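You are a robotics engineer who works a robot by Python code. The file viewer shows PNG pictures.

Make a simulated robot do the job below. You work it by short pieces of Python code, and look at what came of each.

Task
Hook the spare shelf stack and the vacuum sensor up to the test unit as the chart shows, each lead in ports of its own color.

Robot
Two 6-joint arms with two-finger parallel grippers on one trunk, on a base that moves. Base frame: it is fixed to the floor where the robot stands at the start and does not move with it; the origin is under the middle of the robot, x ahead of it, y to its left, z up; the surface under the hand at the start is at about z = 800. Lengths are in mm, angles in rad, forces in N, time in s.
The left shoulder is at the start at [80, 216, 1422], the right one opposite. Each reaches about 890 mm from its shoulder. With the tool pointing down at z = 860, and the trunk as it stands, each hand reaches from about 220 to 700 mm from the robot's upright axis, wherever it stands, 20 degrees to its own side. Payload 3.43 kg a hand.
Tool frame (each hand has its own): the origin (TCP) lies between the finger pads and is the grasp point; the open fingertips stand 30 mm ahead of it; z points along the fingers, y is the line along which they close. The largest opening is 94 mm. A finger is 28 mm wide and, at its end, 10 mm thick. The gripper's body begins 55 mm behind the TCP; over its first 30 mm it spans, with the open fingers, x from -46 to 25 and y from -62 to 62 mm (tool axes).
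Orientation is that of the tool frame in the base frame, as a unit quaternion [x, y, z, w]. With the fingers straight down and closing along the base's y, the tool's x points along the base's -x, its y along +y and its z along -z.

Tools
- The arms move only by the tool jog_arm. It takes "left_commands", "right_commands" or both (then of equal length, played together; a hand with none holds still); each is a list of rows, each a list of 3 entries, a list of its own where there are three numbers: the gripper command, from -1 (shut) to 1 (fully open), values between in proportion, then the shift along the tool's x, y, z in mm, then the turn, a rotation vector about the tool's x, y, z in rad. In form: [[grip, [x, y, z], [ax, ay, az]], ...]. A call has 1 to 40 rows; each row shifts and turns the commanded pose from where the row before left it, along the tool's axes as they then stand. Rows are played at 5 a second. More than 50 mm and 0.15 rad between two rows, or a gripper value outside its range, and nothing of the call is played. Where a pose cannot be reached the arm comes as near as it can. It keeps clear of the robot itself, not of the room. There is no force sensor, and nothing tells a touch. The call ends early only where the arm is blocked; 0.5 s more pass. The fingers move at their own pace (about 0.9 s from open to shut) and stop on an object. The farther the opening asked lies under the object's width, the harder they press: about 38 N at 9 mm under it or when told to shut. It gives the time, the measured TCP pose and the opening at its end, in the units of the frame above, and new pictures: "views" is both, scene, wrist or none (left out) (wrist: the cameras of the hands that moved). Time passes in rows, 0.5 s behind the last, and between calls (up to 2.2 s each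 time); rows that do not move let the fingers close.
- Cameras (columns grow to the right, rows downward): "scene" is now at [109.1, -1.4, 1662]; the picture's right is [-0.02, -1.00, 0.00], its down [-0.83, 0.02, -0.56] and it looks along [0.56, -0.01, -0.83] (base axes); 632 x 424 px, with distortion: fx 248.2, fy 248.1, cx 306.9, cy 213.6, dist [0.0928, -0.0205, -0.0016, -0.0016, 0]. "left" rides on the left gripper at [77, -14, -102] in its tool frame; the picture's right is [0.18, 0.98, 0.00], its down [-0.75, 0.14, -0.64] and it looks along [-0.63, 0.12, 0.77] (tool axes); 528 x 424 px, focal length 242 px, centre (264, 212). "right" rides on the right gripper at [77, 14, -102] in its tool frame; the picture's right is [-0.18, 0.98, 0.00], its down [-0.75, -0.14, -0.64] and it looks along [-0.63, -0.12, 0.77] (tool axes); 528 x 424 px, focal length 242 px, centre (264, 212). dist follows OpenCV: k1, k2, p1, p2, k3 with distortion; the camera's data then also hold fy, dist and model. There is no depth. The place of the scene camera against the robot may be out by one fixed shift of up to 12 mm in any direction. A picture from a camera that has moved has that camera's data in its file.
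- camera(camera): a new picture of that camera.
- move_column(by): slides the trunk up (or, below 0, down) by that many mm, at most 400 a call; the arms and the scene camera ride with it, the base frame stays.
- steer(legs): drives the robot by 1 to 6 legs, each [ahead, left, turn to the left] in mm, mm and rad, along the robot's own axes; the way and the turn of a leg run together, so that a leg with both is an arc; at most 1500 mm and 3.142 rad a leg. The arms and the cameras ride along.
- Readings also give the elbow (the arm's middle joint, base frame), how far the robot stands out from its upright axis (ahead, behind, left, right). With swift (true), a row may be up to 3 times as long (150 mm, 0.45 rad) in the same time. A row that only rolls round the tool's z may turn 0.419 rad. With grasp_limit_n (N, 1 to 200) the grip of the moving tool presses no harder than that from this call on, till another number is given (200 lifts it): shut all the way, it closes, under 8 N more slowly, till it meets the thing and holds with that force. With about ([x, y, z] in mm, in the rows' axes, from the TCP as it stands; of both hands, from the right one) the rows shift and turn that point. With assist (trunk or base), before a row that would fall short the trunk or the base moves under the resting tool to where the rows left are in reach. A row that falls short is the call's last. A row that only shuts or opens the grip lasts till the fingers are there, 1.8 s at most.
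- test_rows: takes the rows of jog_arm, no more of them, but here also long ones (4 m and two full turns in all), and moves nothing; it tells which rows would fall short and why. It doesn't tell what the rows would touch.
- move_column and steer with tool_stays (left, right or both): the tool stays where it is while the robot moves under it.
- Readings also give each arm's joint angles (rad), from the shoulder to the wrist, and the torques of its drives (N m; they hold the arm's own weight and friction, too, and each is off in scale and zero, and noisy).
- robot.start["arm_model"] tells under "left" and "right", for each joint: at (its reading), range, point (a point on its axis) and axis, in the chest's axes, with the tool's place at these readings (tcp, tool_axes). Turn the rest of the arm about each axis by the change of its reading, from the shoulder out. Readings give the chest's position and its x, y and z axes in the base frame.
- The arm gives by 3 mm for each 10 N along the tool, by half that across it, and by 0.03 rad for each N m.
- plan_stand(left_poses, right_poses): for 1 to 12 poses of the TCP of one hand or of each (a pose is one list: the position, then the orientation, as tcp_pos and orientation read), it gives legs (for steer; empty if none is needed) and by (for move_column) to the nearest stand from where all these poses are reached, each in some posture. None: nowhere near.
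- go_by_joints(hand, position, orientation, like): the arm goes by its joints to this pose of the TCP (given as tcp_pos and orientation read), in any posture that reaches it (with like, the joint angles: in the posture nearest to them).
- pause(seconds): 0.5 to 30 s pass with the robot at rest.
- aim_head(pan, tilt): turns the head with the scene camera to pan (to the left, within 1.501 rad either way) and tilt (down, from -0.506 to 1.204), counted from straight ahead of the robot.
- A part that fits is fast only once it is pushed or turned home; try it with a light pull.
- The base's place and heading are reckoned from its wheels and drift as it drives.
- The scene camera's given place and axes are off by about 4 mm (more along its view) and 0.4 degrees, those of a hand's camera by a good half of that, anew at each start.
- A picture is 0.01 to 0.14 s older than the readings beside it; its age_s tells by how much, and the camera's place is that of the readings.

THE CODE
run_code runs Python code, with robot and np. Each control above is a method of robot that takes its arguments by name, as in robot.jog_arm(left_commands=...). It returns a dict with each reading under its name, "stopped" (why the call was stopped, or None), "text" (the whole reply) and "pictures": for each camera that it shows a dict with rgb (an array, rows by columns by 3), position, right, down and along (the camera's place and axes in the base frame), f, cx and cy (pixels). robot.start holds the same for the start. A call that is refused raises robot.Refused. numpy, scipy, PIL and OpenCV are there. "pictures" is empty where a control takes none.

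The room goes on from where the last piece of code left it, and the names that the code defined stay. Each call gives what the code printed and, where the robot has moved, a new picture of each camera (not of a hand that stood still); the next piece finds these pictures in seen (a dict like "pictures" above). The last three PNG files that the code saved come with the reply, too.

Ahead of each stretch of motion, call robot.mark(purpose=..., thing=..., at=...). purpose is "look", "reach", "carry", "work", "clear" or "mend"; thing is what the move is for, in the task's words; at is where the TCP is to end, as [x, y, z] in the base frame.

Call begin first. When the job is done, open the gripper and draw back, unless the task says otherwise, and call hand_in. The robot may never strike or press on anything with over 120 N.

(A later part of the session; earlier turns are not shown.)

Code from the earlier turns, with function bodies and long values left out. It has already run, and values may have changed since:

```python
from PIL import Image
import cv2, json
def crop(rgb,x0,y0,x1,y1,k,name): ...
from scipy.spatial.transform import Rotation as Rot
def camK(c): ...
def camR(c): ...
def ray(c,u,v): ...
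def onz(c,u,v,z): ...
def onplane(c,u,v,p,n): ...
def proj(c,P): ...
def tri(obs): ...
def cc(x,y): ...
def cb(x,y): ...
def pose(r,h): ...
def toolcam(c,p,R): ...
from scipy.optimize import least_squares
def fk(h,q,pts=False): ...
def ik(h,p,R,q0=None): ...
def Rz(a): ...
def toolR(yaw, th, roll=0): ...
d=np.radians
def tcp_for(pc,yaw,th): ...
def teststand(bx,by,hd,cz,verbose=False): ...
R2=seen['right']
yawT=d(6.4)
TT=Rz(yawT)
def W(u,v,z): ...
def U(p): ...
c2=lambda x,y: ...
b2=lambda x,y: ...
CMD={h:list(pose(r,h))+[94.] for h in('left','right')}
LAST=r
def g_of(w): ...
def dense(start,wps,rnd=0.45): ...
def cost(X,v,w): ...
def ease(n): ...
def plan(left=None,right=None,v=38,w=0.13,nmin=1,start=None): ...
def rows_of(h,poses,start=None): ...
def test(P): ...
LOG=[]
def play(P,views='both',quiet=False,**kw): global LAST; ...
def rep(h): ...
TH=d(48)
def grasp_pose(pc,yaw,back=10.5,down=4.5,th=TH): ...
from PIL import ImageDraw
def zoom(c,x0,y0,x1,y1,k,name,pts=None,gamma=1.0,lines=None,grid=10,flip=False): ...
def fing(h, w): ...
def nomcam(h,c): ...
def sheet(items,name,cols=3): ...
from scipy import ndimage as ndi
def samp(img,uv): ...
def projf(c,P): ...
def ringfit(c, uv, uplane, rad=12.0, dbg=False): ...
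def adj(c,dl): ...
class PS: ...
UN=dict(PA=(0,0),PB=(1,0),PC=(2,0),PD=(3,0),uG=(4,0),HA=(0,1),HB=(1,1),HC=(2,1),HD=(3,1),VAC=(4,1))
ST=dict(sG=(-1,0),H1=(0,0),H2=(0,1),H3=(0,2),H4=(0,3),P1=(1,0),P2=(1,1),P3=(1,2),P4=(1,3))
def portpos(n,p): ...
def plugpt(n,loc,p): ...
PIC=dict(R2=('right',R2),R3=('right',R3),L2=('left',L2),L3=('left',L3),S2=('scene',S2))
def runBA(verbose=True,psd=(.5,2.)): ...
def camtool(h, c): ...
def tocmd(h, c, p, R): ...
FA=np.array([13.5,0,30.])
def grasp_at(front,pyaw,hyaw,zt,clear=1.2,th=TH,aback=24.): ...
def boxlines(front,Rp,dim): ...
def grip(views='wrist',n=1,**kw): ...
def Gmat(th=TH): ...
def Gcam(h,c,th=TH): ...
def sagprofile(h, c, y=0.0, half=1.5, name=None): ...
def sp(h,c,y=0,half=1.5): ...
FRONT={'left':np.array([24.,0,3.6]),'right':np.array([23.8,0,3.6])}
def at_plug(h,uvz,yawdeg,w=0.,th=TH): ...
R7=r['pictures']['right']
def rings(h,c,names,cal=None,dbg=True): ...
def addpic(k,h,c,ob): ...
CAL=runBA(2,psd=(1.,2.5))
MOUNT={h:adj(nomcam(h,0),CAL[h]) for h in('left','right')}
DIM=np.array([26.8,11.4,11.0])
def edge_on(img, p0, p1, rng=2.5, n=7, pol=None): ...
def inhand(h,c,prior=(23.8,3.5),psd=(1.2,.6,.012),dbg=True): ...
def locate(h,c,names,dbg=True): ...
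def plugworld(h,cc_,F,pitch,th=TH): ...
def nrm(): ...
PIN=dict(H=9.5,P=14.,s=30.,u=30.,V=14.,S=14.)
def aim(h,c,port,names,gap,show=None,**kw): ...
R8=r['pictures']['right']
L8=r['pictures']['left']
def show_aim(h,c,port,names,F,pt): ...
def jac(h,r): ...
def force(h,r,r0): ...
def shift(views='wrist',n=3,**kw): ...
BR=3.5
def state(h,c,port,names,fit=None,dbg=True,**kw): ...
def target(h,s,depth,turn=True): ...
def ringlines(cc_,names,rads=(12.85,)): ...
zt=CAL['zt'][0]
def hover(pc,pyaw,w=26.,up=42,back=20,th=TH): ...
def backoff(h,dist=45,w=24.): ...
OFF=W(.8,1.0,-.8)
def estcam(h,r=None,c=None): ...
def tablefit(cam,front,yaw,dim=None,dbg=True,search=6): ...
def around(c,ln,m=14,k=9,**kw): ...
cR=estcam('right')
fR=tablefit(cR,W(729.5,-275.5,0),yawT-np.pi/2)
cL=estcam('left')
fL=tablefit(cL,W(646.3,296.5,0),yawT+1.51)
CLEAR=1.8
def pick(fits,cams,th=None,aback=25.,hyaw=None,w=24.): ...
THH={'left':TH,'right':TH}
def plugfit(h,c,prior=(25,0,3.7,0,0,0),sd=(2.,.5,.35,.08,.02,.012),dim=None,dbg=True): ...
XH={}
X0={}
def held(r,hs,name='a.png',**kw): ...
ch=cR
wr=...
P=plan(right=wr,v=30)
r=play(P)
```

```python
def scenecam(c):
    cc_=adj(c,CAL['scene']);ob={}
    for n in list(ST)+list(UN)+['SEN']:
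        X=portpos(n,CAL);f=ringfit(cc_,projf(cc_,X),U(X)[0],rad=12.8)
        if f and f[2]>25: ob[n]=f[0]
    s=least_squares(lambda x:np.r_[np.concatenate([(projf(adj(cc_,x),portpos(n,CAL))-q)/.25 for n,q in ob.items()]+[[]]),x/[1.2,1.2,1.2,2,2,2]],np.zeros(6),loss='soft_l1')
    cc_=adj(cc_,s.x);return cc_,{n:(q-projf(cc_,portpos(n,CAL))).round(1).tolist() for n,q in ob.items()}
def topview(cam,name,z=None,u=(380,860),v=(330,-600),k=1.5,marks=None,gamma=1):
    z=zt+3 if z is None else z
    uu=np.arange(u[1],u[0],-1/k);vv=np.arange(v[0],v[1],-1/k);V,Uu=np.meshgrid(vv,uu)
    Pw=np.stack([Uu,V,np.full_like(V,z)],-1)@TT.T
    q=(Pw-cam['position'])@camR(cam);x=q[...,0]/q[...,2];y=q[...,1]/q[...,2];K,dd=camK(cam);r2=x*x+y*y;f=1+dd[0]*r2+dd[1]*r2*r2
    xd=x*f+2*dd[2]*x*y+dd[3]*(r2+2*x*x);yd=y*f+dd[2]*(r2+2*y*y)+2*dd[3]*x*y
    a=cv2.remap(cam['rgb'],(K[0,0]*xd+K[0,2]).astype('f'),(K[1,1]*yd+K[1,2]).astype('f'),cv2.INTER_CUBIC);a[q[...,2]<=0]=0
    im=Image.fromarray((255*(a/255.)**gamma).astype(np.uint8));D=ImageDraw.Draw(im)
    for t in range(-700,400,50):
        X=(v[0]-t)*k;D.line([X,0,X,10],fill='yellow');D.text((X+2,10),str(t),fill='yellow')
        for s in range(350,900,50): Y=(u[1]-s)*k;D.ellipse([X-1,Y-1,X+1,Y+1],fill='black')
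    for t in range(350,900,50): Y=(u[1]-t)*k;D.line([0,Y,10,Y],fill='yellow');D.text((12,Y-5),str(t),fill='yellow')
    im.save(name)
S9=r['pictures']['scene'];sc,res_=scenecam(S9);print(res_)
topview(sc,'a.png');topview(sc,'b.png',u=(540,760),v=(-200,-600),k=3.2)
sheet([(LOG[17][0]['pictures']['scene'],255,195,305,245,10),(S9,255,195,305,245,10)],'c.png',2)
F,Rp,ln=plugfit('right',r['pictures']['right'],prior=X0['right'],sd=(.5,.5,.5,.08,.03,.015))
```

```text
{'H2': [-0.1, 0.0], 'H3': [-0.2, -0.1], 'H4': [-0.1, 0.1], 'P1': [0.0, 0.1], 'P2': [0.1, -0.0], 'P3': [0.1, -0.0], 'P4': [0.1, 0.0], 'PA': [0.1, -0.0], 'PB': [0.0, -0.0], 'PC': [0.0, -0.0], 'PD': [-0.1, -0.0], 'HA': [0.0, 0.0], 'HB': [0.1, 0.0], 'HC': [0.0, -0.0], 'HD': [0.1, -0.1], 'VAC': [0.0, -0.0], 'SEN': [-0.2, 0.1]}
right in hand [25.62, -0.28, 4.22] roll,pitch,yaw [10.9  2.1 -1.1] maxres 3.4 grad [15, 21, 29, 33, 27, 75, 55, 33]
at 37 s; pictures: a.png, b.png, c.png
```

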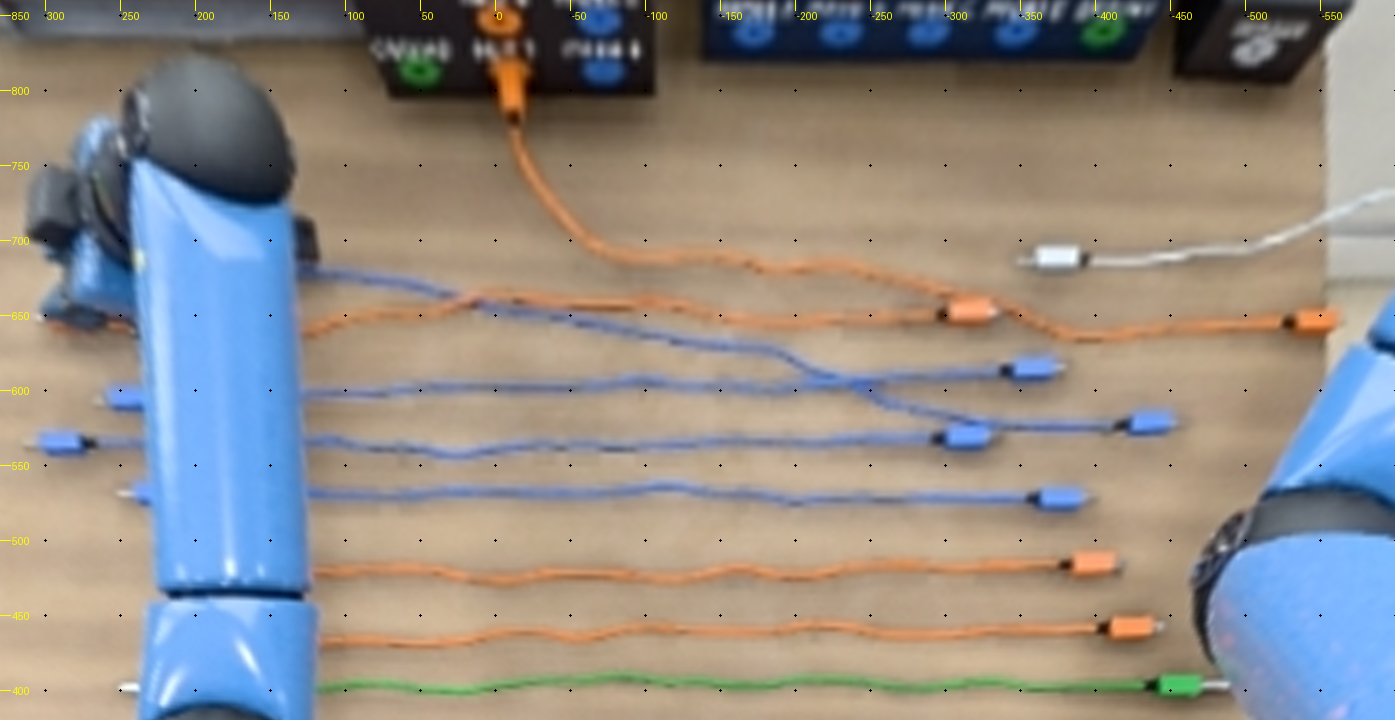

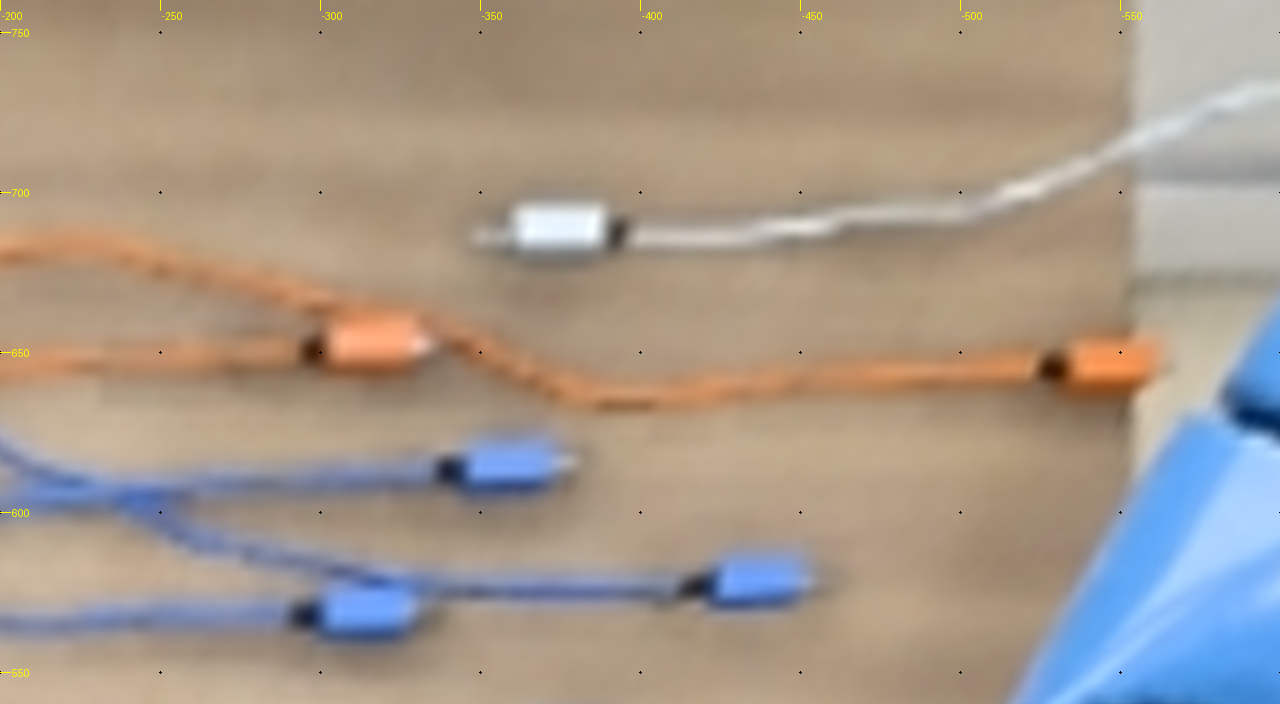

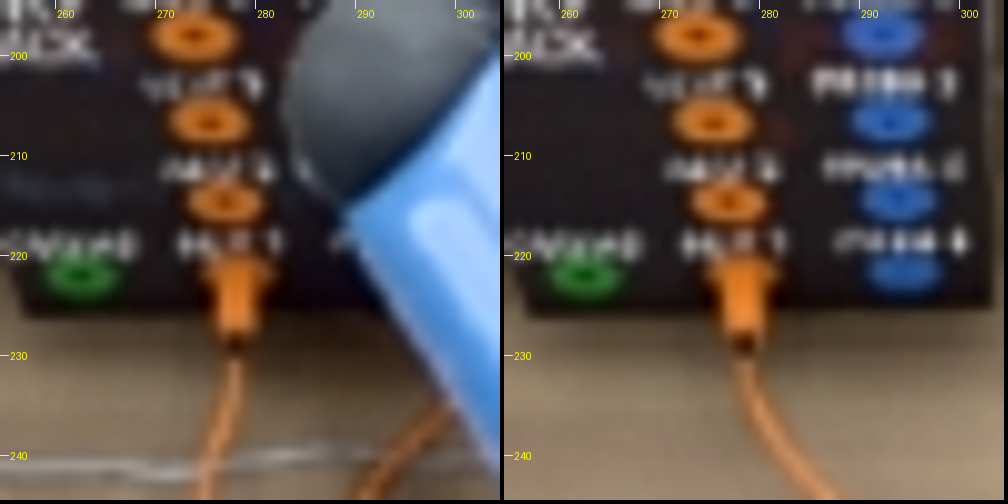

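```python
wr=[at_plug('right',(722,-590,985),-42),at_plug('right',(738,-500,930),-4),at_plug('right',(745,-489,898),0)]
P=plan(right=wr,v=34)
robot.mark(purpose='carry',thing='white lead to SENSOR',at=at_plug('right',(803,-489,840),0)[0].round().tolist())
r=play(P)
c=r['pictures']['right'];ob=rings('right',c,['SEN','uG','VAC','PD','HD','PC','HC'])
F,Rp,ln=plugfit('right',c,prior=X0['right'],sd=(.5,.5,.5,.1,.03,.015))
sheet([around(c,ln,gamma=.8),around(c,[l*0+l.mean(0) for l in ln],gamma=.8)],'a.png',2)
```

```text
20 right t 40.1 uvz [ 710.  -488.1  924.9] meas-cmd [ 0.6  0.7 -0.6] mrad [-3.   4.2  2.8] w 10.7 tq [0.02, 13.12, 0.09, 7.15, 0.24, 0.84, -0.03] chest 1387.3
right SEN [263.7 129.9] 13.2 52 [ 803.1 -488.6  839.5]
right uG [363.6 116.6] 12.91 76 [ 817.  -392.6  837. ]
right VAC [374.2 170.3] 12.99 75 [ 817.  -392.6  891. ]
right PD [425.6 105.5] 12.87 76 [ 816.8 -336.5  837. ]
right HD [438.7 160.4] 12.92 77 [ 816.8 -336.6  891. ]
right PC [491.3  93.6] 12.88 75 [ 816.6 -280.5  836.9]
right HC [507.3 149.9] 12.9 67 [ 816.6 -280.6  891. ]
right in hand [25.55, -0.18, 3.9] roll,pitch,yaw [ 0.7  0.7 -0.3] maxres 1.7 grad [84, 85, 77, 89, 93, 85, 96, 96]
at 40 s; pictures: scene, right, a.png
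```

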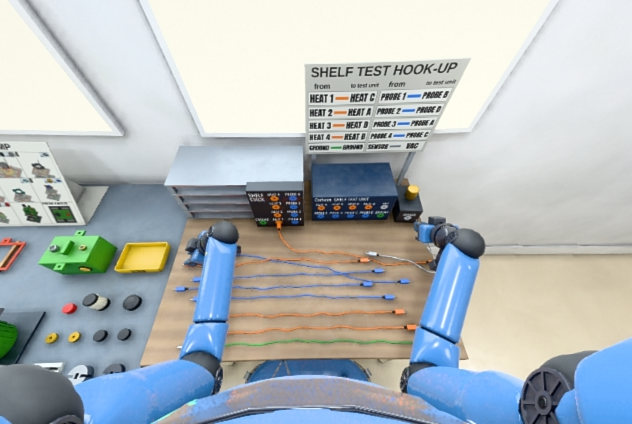

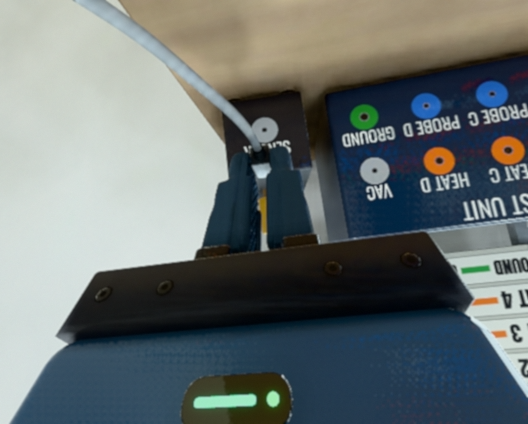

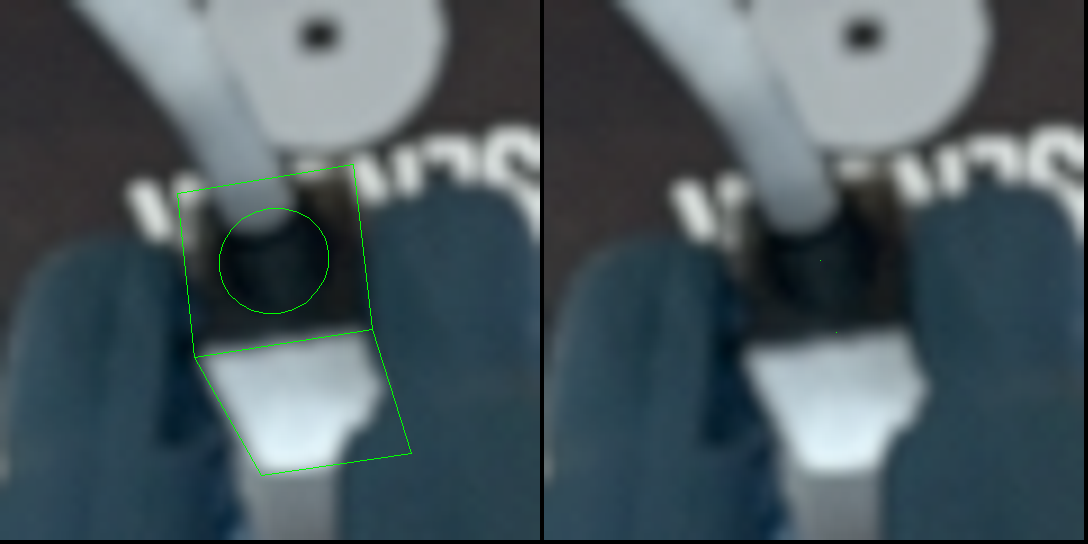

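```python
R20=c;addpic('R20','right',c,ob)
addpic('R8','right',R8,rings('right',R8,list(UN),dbg=False))
addpic('L8','left',L8,rings('left',L8,['sG','P1','PA','HA'],dbg=False))
C2=runBA(1,psd=(1.,2.5))
cams={k:adj(adj(PIC[k][1],C2[k]),C2['right']) for k in('R2','R7','R20')}
print('base',U(onz(cams['R2'],221,178.5,806)),U(onz(cams['R2'],283,172,806)))
sheet([(R2,200,160,305,265,5,dict(gamma=.6)),(R7,10,85,125,210,5,dict(gamma=.6)),(R20,210,80,320,180,5,dict(gamma=.6))],'a.png',2)
```

```text
left [-1.99, 0.31, 1.99, 2.0, 1.33, -0.76] +- [0.4, 0.8, 0.6, 2.5, 2.4, 1.6]
right [1.02, 0.72, 3.44, -1.87, 0.09, -0.39] +- [0.3, 0.8, 0.5, 1.7, 2.1, 1.3]
scene [0.4, 3.24, 12.19, -1.75, -3.75, 1.51] +- [4.0, 4.8, 2.4, 5.4, 4.5, 3.3]
unit [816.06, -169.61, 837.74, 55.84, 53.87] +- [0.7, 0.4, 0.8, 0.1, 0.1]
stack [792.46, -14.27, 835.89, 58.76, 47.82] +- [1.1, 0.5, 0.9, 0.3, 0.3]
sen [803.08, -488.68, 840.05] +- [0.8, 0.7, 0.9]
psi [3.8] +- [2.0]
zt [800.67] +- [0.9]
dim [26.72, 11.4, 10.65] +- [0.2, 0.1, 0.3]
o1R [766.31, -455.08, -1.56] +- [0.7, 0.6, 0.0]
o1L [763.39, 171.53, 1.57] +- [0.7, 0.9, 0.0]
o2L [646.19, 296.41, 1.51] +- [0.8, 0.9, 0.0]
wRtip [730.0, -286.0] +- [30.0, 30.0]
wLtip [729.55, 167.09] +- [0.8, 1.1]
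b1tip [680.8, 181.14] +- [0.9, 1.1]
ucorner [824.0, -430.0] +- [30.0, 30.0]
fin [13.21, 30.27, -14.05, 29.74, 1.21] +- [0.7, 0.7, 0.9, 0.8, 0.2]
rms 0.4625665382338106 []
fing [-0.  -0.   0.3 -0.1 -0.2 -0.6  0.7  0.9  0.2 -0.4 -0.  -0.7 -0.1  0.6 -0.2  0.  -0.4  0.2  0.5  0.5 -0.3  0.1 -0.   0.2 -0.2 -0.2 -0.3 -0.9]
base [ 802.2 -527.4  806. ] [ 806.4 -450.6  806. ]
at 40 s; pictures: a.png
```

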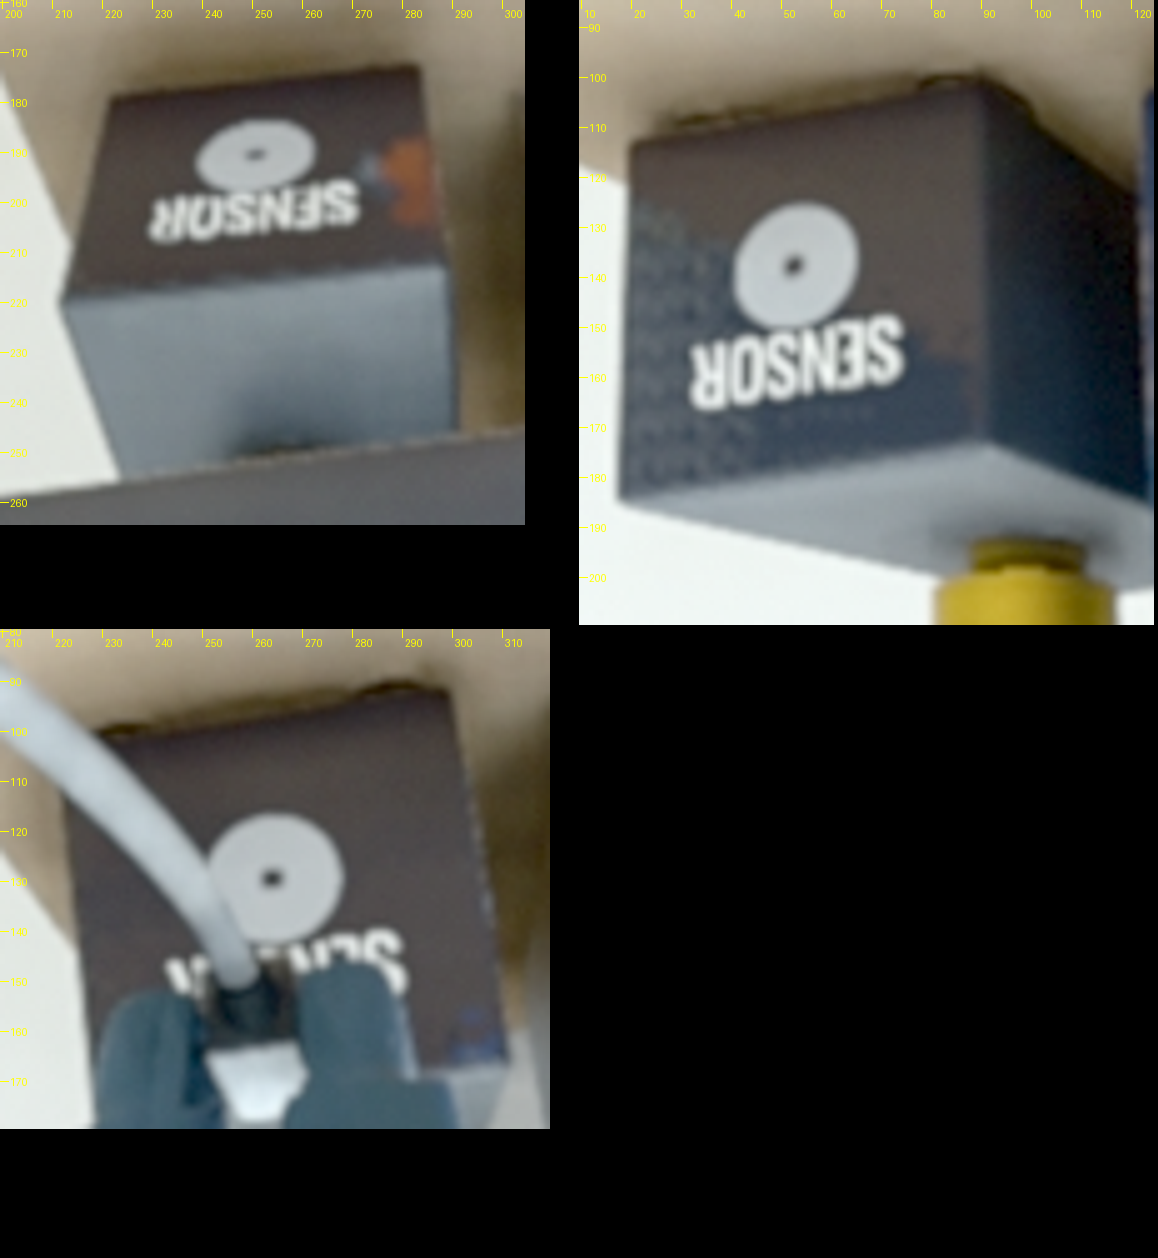

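```python
cr_=[U(tri([(cams['R2'],*a),(cams['R7'],*b)])) for a,b in[((221.5,179),(19.7,113.3)),((283.2,172.7),(90.3,101.3)),((212,219.7),(17,184.5)),((288.7,212.3),(91,173.3))]]
print(np.array(cr_),'yaw',np.degrees(np.arctan2(-(cr_[1][0]-cr_[0][0]),cr_[1][1]-cr_[0][1])),np.degrees(np.arctan2(-(cr_[3][0]-cr_[2][0]),cr_[3][1]-cr_[2][1])))
print(U(tri([(cams['R2'],250.3,190.3),(cams['R7'],52.5,137.6),(cams['R20'],264,129.4)])))
CAL=C2;MOUNT={h:adj(nomcam(h,0),CAL[h]) for h in('left','right')}
SENYAW=np.arctan2(-(cr_[1][0]+cr_[3][0]-cr_[0][0]-cr_[2][0]),cr_[1][1]+cr_[3][1]-cr_[0][1]-cr_[2][1])
def portN(port): return Rz(yawT+SENYAW) if port=='SEN' else nrm()
def state(h,port,r=None,names=None,fit=None,dbg=True,sd=(.4,.5,.4,.1,.03,.015)):
    r=r or LAST;c=r['pictures'][h]
    if names is None: names=[n for n in list(ST)+list(UN)+['SEN'] if n not in USED and n!=port]
    F,Rh,ln=fit if fit is not None else plugfit(h,c,prior=X0[h],sd=sd,dbg=dbg)
    cc_,ob=locate(h,c,names,dbg=False);p,R=camtool(h,cc_);RG=R@Gmat(THH[h])
    pf=p+R@FA+RG@F;Rp=RG@Rh;N=portN(port);X=portpos(port,CAL);tip=pf+Rp[:,0]*PIN[port[0]]
    e=N.T@(tip-X);ax=N.T@Rp[:,0];gap=-(N.T@(pf-X))[0]
    res=max([np.abs(projf(cc_,portpos(n,CAL))-f[0]).max() for n,f in ob.items()]+[0])
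    print('  ',h,port,'TIP',np.round(e,2).tolist(),'face gap',round(gap,2),'yaw,pitch',np.degrees([ax[1],ax[2]]),'rings',list(ob),round(res,2))
    return dict(e=e,ax=Rp[:,0],tip=tip,p=p,ln=ln,cam=cc_,fit=(F,Rh,ln),X=X,gap=gap,N=N,port=port,h=h,pf=pf,Rp=Rp)
def target(s,depth,turn=True,side=(0,0)):
    h=s['h'];N=s['N'];dR=Rot.from_rotvec(np.cross(s['ax'],N[:,0])*(1 if turn else 0)).as_matrix()
    pn=s['X']+N@[depth,*side]+dR@(s['p']-s['tip'])
    return (CMD[h][0]+pn-s['p'],dR@CMD[h][1],CMD[h][2])
USED={'H1'}
s=state('right','SEN',names=['SEN','uG','VAC','PD','HD','PC','HC'])
t=target(s,-5)
r=play(plan(right=[(t[0]+s['N']@[-14,0,4],t[1],0),t],v=20))
s=state('right','SEN')
def showaim(ss,name='a.png'):
    its=[]
    for s in ss:
        a=np.linspace(0,2*np.pi,50);c=s['cam']
        ln=s['ln']+[projf(c,s['X']+np.c_[0*a,r_*np.cos(a),r_*np.sin(a)]@s['N'].T) for r_ in(2,12.85)]
        its+=[(c,232,135,296,200,8,dict(lines=ln,grid=0,gamma=.8)),(c,232,135,296,200,8,dict(grid=0,gamma=.8))]
    sheet(its,name,2)
showaim([s])
```

```text
[[ 802.8 -527.1  805.9]
 [ 807.4 -450.5  805.7]
 [ 801.8 -526.   882.3]
 [ 805.9 -449.5  882.2]] yaw -3.437293721682661 -3.0133302593048663
[ 802.9 -488.7  839.7]
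right in hand [25.55, -0.17, 3.89] roll,pitch,yaw [ 0.7  0.7 -0.3] maxres 1.7 grad [84, 85, 77, 89, 93, 85, 96, 96]
   right SEN TIP [-43.63, -0.74, 58.04] face gap 57.61 yaw,pitch [3.  0.5] rings ['SEN', 'uG', 'VAC', 'PD', 'HD', 'PC', 'HC'] 0.09
21 right t 41.6 uvz [ 748.7 -486.8  866.8] meas-cmd [ 0.4  0.9 -1. ] mrad [-2.9  5.1 -0.3] w 10.7 tq [-0.37, 14.69, 0.12, 7.27, 0.18, 0.89, -0.03] chest 1387.3
right in hand [25.5, -0.18, 3.72] roll,pitch,yaw [-0.6  0.6 -0.3] maxres 1.4 grad [59, 62, 54, 47, 59, 71, 76, 73]
   right SEN TIP [-5.25, -0.43, -1.49] face gap 19.25 yaw,pitch [-0.  -0.2] rings ['PD', 'uG', 'HD'] 0.02
at 42 s; pictures: scene, right, a.png
```

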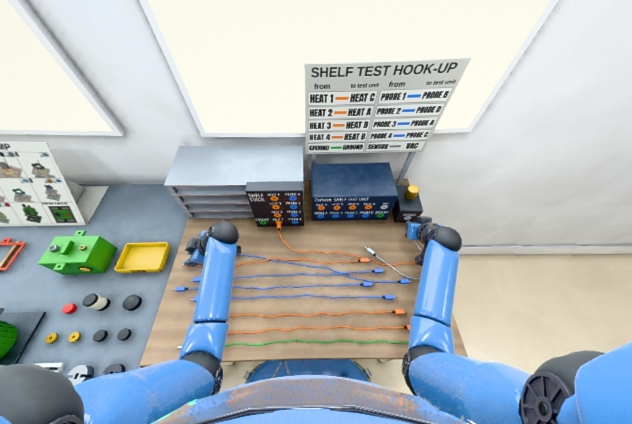

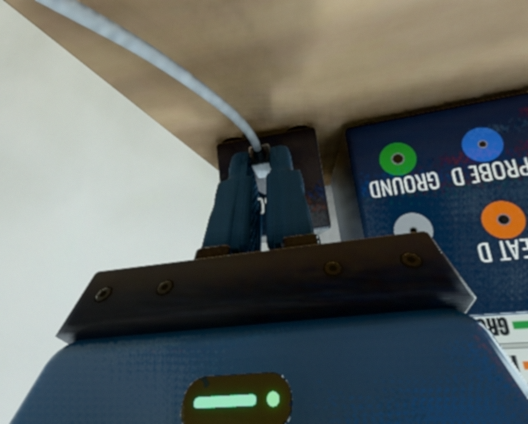

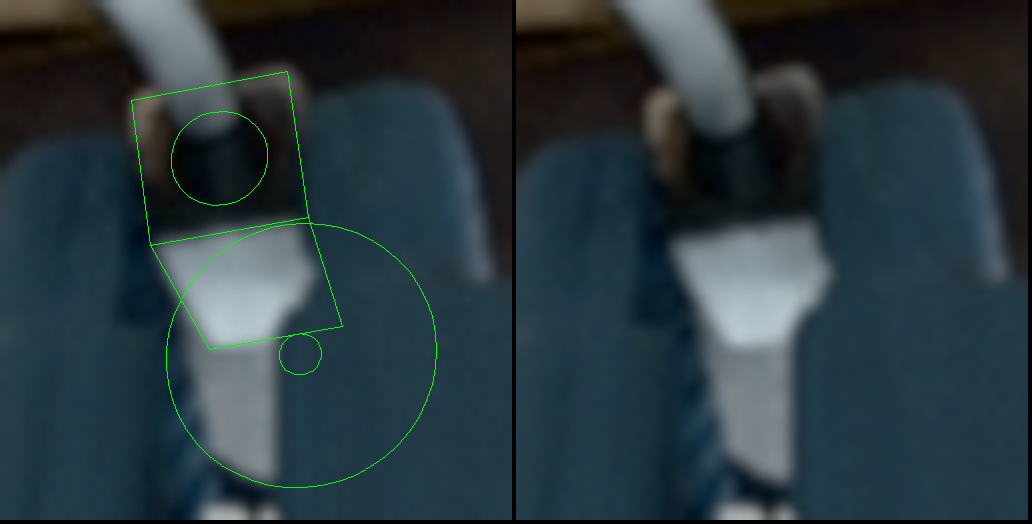

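```python
REF={}
def feed(ss,depth=4.5,side=None,turn=True):
    P={}
    for s in ss:
        h=s['h'];REF[h]=LAST;sd_=(side or {}).get(h,(0,0));e0=s['e'][0]
        a=min(e0+1.5,-2.)
        P[h]=[target(s,x,turn,sd_) for x in(a,a+(depth-a)*.25,a+(depth-a)*.65,depth)]
    r=play(P,views='wrist',quiet=True);out=[]
    for s in ss:
        n=state(s['h'],s['port']);n['F']=force(s['h'],r,REF[s['h']]);n['cmd']=depth;print('      force',n['F']);out.append(n)
    return out
def advance(ss,steps,dbg=False):
    P={}
    for s in ss:
        h=s['h'];p,R,g=CMD[h];st=steps[h] if isinstance(steps,dict) else steps
        P[h]=[(p+s['N']@(np.array(x,float) if np.ndim(x) else np.array([x,0,0])),R,g) for x in st]
    r=play(P,views='wrist',quiet=True);out=[]
    for s in ss:
        n=state(s['h'],s['port'],dbg=dbg);n['F']=force(s['h'],r,REF[s['h']]);print('      force',n['F'],'meas-cmd',U(pose(r,s['h'])[0]-CMD[s['h']][0]));out.append(n)
    return out
robot.mark(purpose='work',thing='plug the white lead into SENSOR',at=target(s,14)[0].round().tolist())
ss=feed([s],side={'right':(0,-.3)});showaim(ss)
```

```text
right in hand [25.5, -0.23, 3.76] roll,pitch,yaw [-1.   0.6 -0.4] maxres 1.4 grad [60, 63, 56, 55, 68, 70, 68, 69]
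   right SEN TIP [3.48, -0.2, 0.02] face gap 10.52 yaw,pitch [-0.2  0.1] rings ['PD', 'uG', 'HD', 'VAC'] 0.08
      force [ 4.  -0.6 -1.6]
at 43 s; pictures: scene, right, a.png
```

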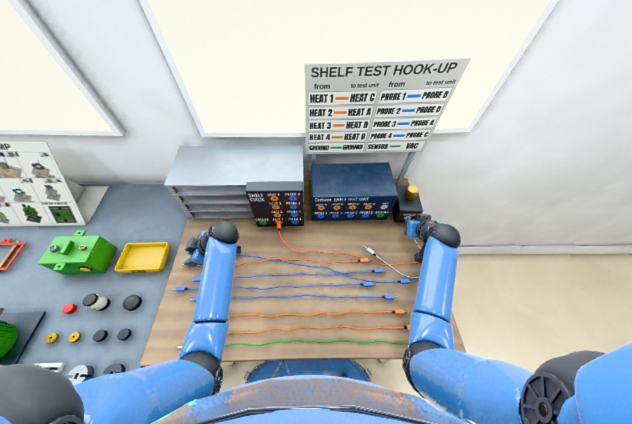

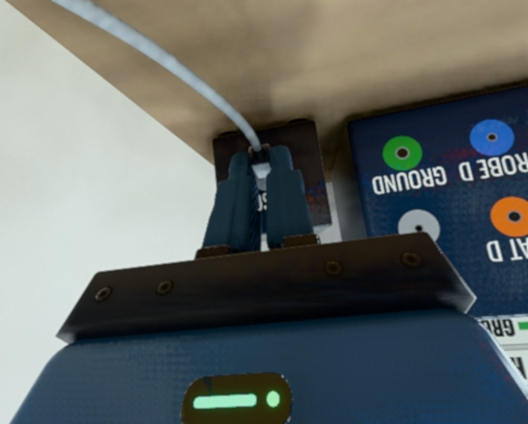

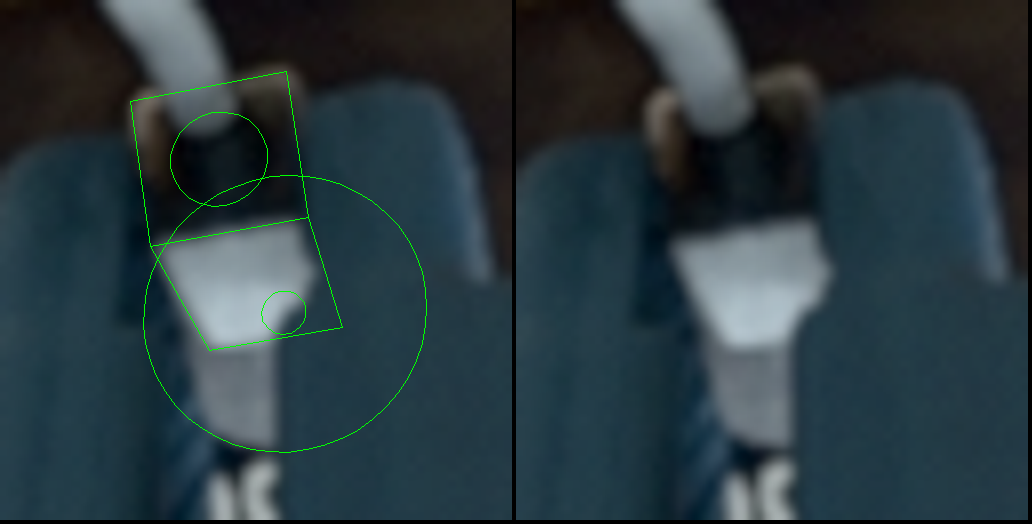

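```python
ss=advance(ss,[3,6.5,10,12.5,14.5]);showaim(ss)
```

```text
right SEN TIP [13.77, -0.16, 0.11] face gap 0.23 yaw,pitch [-0.2 -0.3] rings ['PD', 'uG', 'VAC'] 0.04
      force [15.6 -1.5 -3.4] meas-cmd [-4.1  0.5 -1.5]
at 44 s; pictures: scene, right, a.png
```

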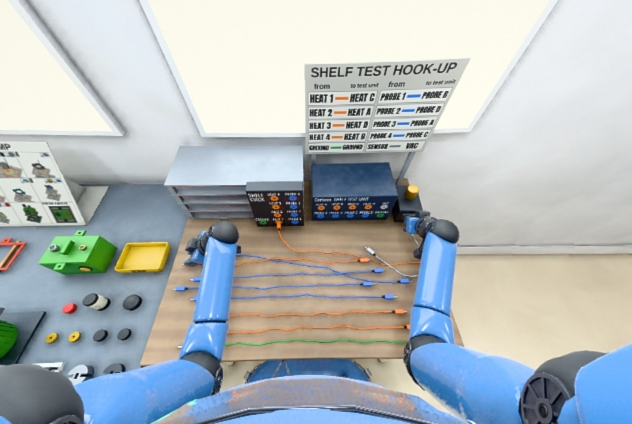

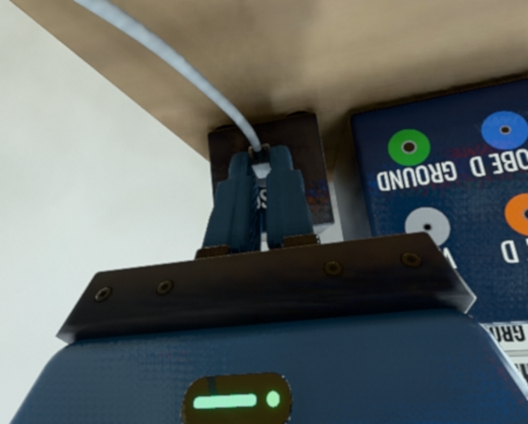

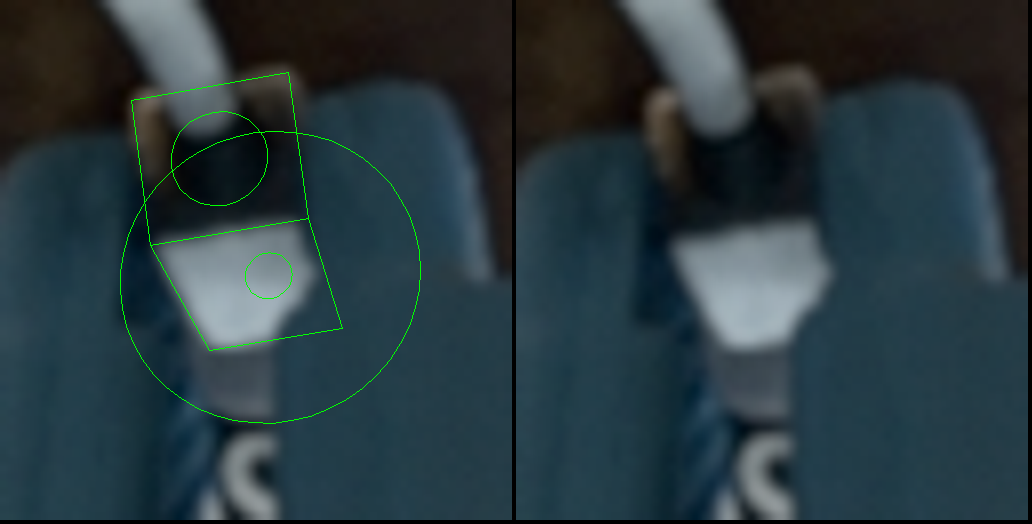

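```python
ss=advance(ss,[-3,-5.5,-7])
def look(name='a.png',**kw):
    global SC
    SC,res_=scenecam(robot.camera(camera='scene')['pictures']['scene']);topview(SC,name,**kw)
look(u=(500,840),v=(-180,-620),k=2.8,z=zt+6)
```

```text
right SEN TIP [13.78, -0.21, 0.03] face gap 0.23 yaw,pitch [-0.4  0.3] rings ['PD', 'uG', 'VAC'] 0.06
      force [-2.3  1.7  2. ] meas-cmd [ 2.6  0.1 -1.9]
at 45 s; pictures: scene, a.png
```

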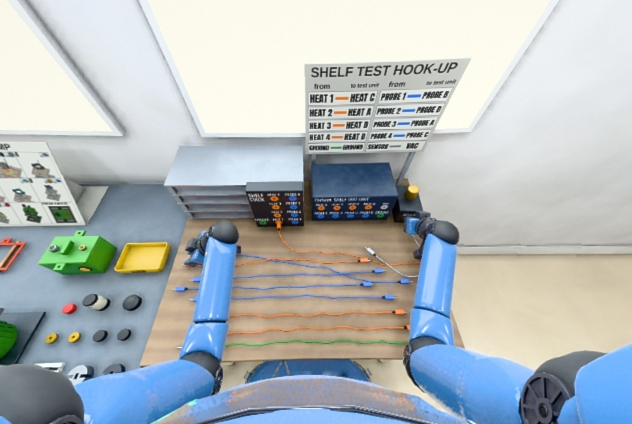

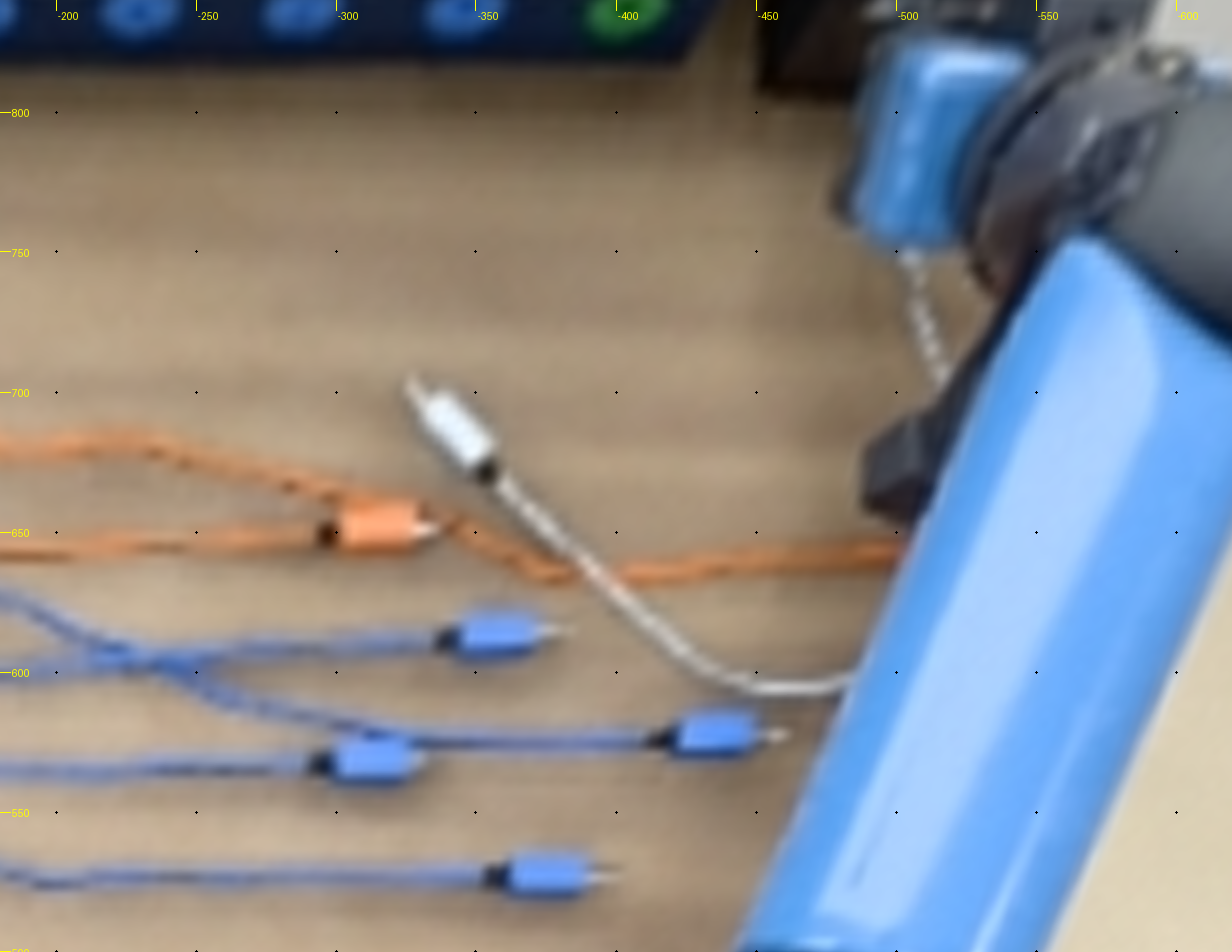

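```python
def release(ss,relax=2.,w=24.):
    P={}
    for s in ss:
        h=s['h'];p,R,g=CMD[h];p=p+s['N'][:,0]*(relax[h] if isinstance(relax,dict) else relax);P[h]=[(p,R,0.),(p,R,w)];USED.add(s['port'])
    return play(P,views='wrist',quiet=True)
robot.mark(purpose='clear',thing='white lead at SENSOR',at=backoff('right',55)[0].round().tolist())
r=release(ss);crel=r['pictures']['right']
hR=hover(W(685,-343,0),yawT+d(41))
P=plan(right=[backoff('right',60),(hR[0]+W(8,-35,20),toolR(yawT+d(28),TH),26),hR])
robot.mark(purpose='reach',thing='other plug of the white lead',at=hR[0].round().tolist())
r=play(P)
cR=estcam('right');fR=tablefit(cR,W(685,-343,0)+Rz(yawT+d(41))@[13.4,0,0],yawT+d(41))
sheet([(crel,222,130,302,200,7,dict(gamma=.8)),around(cR,fR[2])],'a.png',2)
```

```text
26 right t 48.1 uvz [ 655.5 -368.1  874.3] meas-cmd [ 1.1  1.6 -1. ] mrad [ 2.4  1.2 -1.6] w 25.8 tq [0.25, 10.11, 0.1, 6.36, 0.75, 0.29, -0.07] chest 1387.3
plug front [ 694.9 -333.5  806.3] yaw 42.9 res [ 0.1 -0.7  0.7 -1.   0.3 -0.6 -0.4  0.1 -1.   1.5 -1.2  1.1  0.8 -0.9]
at 48 s; pictures: scene, right, a.png
```

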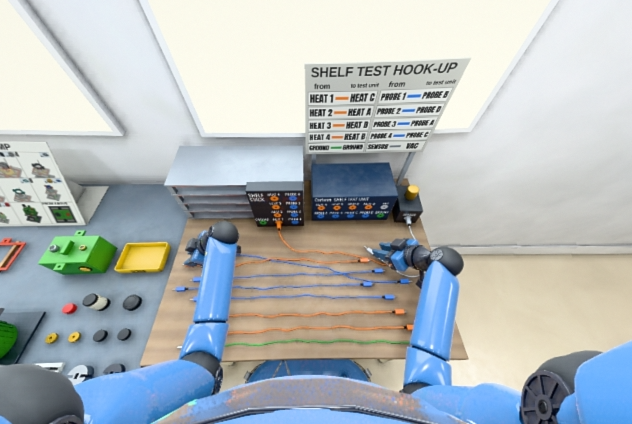

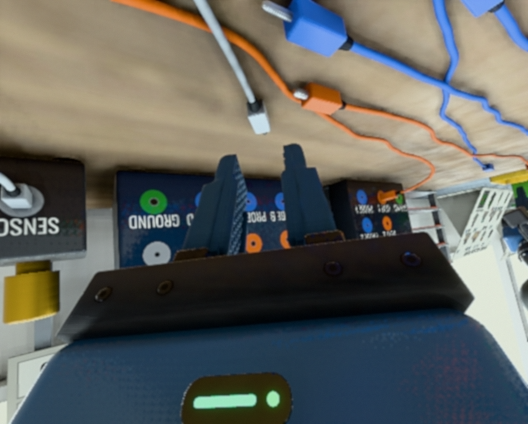

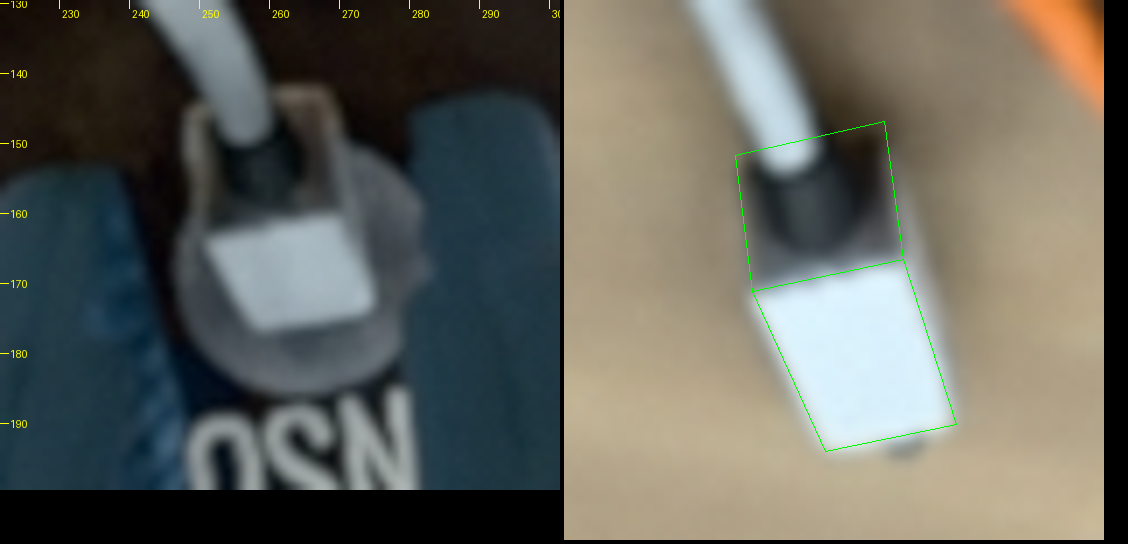

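```python
def at_port(h,port,gap=6.,off=(0,0),roll=0.):
    x=XH[h];F=x[:3];Rh=Rot.from_euler('xyz',[0,-x[4],x[5]]).as_matrix();N=portN(port)
    RG=N@Rot.from_euler('x',roll).as_matrix()@Rh.T;R=RG@Gmat(THH[h]).T
    tip=portpos(port,CAL)+N@[-gap,*off];pf=tip-N[:,0]*PIN[port[0]]
    return (pf-RG@F-R@FA-OFF,R,0.)
r=pick({'right':fR},{'right':cR},w=20);held(r,['right'])
x=XH['right']
if 23<x[0]<27.5 and abs(x[4])<.04 and 10<r['right_width']<11.5:
    t=at_port('right','VAC')
    P=plan(right=[at_plug('right',(712,-345,850),33),at_port('right','VAC',38,(6,0)),t],v=30)
    robot.mark(purpose='carry',thing='white lead to VAC',at=at_port('right','VAC',-14)[0].round().tolist())
    r=play(P);s=state('right','VAC');showaim([s],'b.png')
```

```text
27 right t 50.1 uvz [ 667.8 -359.8  834.5] meas-cmd [-0.7 -1.2 -0.3] mrad [-2.8  5.1 -0.1] w 11.0 tq [0.0, 10.62, 0.05, 6.51, 0.69, 0.37, -0.07] chest 1387.3
right in hand [24.72, -0.15, 3.73] roll,pitch,yaw [ 0.9  0.1 -0.5] maxres 1.8 grad [83, 91, 92, 56, 45, 56, 63, 93]
28 right t 52.4 uvz [ 762.5 -393.6  920.7] meas-cmd [1.1 0.7 0.7] mrad [ 0.3  0.4 -1.3] w 11.0 tq [0.21, 13.3, 0.1, 7.2, 0.17, 1.14, -0.1] chest 1387.3
right in hand [24.7, 0.03, 3.64] roll,pitch,yaw [ 1.4  0.  -0.4] maxres 1.6 grad [69, 78, 66, 67, 55, 57, 62, 73]
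   right VAC TIP [-6.47, 0.22, 0.84] face gap 20.47 yaw,pitch [ 0.  -0.2] rings ['PB', 'PC', 'PD', 'HB', 'HC', 'HD'] 0.11
at 52 s; pictures: scene, right, a.png, b.png
```

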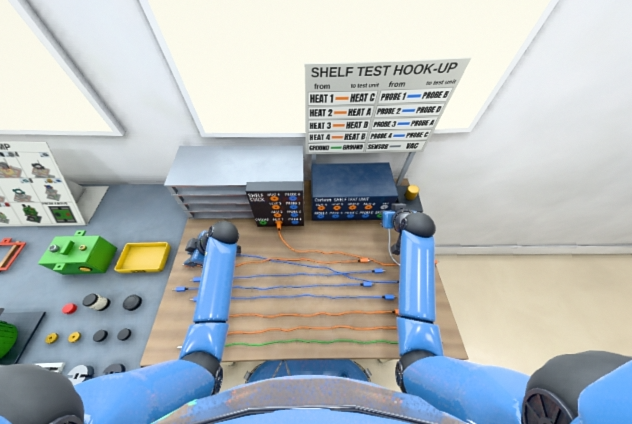

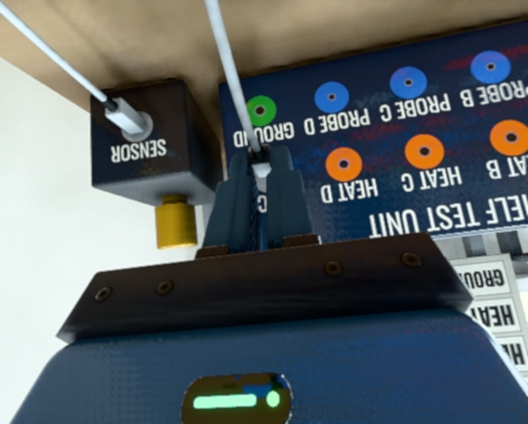

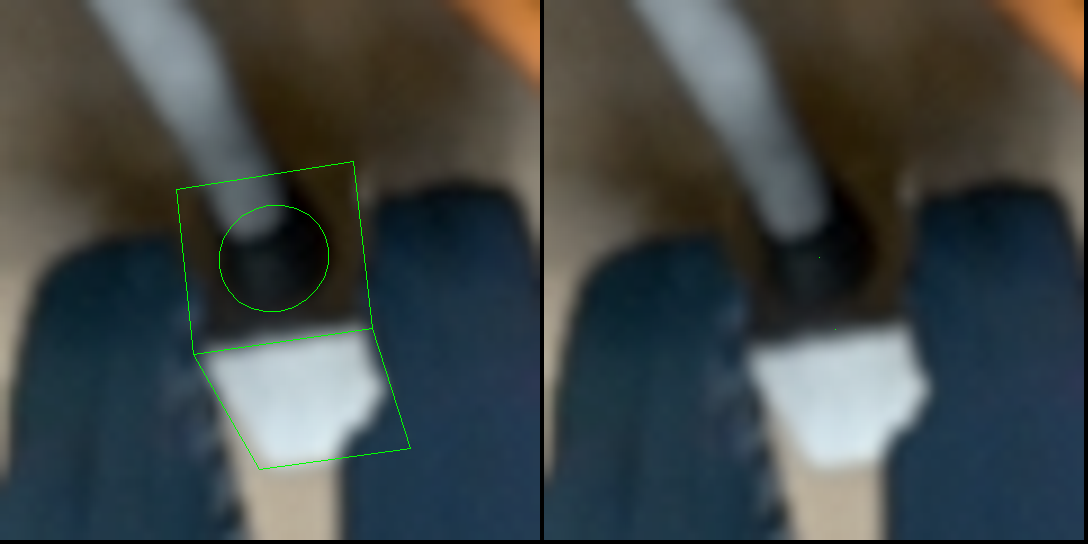

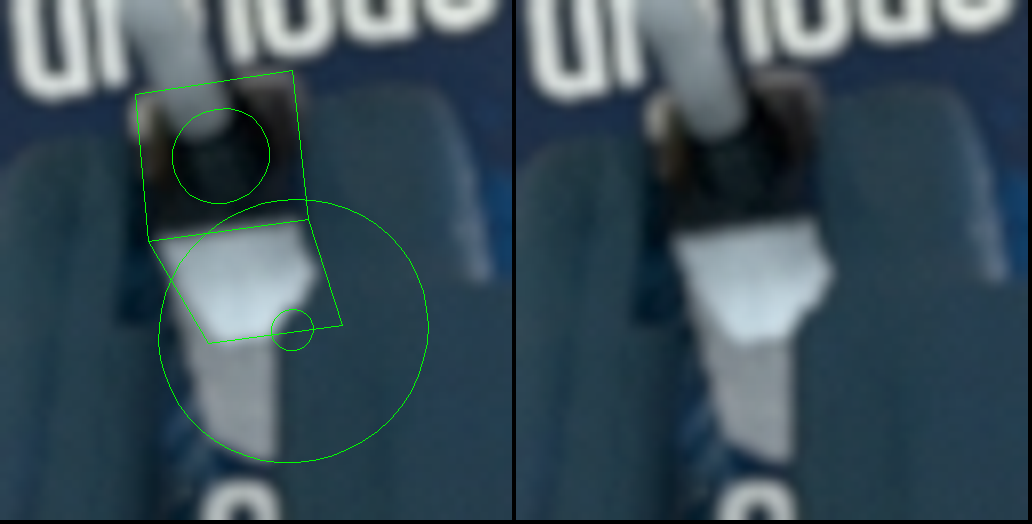

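```python
def press(ss,over=5.):
    tot={s['h']:s['gap']-(s.get('cmd',s['e'][0])-s['e'][0])+over for s in ss}
    n=int(np.ceil(max(tot.values())/4.5))+1;f=np.sin(np.linspace(0,1,n+1)[1:]*np.pi/2*.85)/np.sin(np.pi/2*.85)
    return advance(ss,{h:list(f*t) for h,t in tot.items()})
def tug(ss):
    st={}
    for s in ss:
        t=-(np.clip(-U(pose(LAST,s['h'])[0]-CMD[s['h']][0])[0]+.7,2,9)*.5+.5*np.clip(s['F'][0]*.33,2,9)+2.8);st[s['h']]=[t*.45,t*.8,t]
    return advance(ss,st)
def seat(ss,**kw):
    ss=feed(ss,**kw)
    if not all(s['e'][0]>1.3 and s['F'][0]<9 and np.abs(s['e'][1:]).max()<1.3 for s in ss): print('NOT ENTERED');showaim(ss);return ss
    ss=press(ss)
    if not all(s['gap']<1.6 and s['F'][0]>9 for s in ss): print('NOT HOME');showaim(ss);return ss
    g0=[s['gap'] for s in ss];ss=tug(ss)
    print('HOLDS' if all(s['gap']-g<.6 for s,g in zip(ss,g0)) else 'CAME LOOSE');showaim(ss);return ss
robot.mark(purpose='work',thing='plug the white lead into VAC',at=target(s,14)[0].round().tolist())
ss=seat([s])
look('b.png',u=(480,840),v=(60,-620),k=2)
```

```text
right in hand [24.71, 0.14, 3.66] roll,pitch,yaw [ 1.2  0.1 -0.5] maxres 1.3 grad [70, 72, 60, 65, 61, 60, 64, 77]
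   right VAC TIP [2.63, -0.2, 0.68] face gap 11.37 yaw,pitch [-0.3 -0. ] rings ['PB', 'PC', 'PD', 'uG', 'HC', 'HD'] 0.08
      force [ 4.6  1.8 -3.9]
   right VAC TIP [12.59, -0.16, 0.64] face gap 1.41 yaw,pitch [-0.2 -0.4] rings ['PB', 'PC', 'PD', 'uG', 'HC', 'HD'] 0.07
      force [16.8  1.  -5.3] meas-cmd [-5.4  0.2  1.2]
   right VAC TIP [12.25, -0.25, 0.84] face gap 1.74 yaw,pitch [-0.4  0.6] rings ['PC', 'PD', 'HC', 'HD'] 0.06
      force [-5.1  2.5 -1. ] meas-cmd [2.8 0.3 0.7]
HOLDS
at 56 s; pictures: scene, right, a.png, b.png
```

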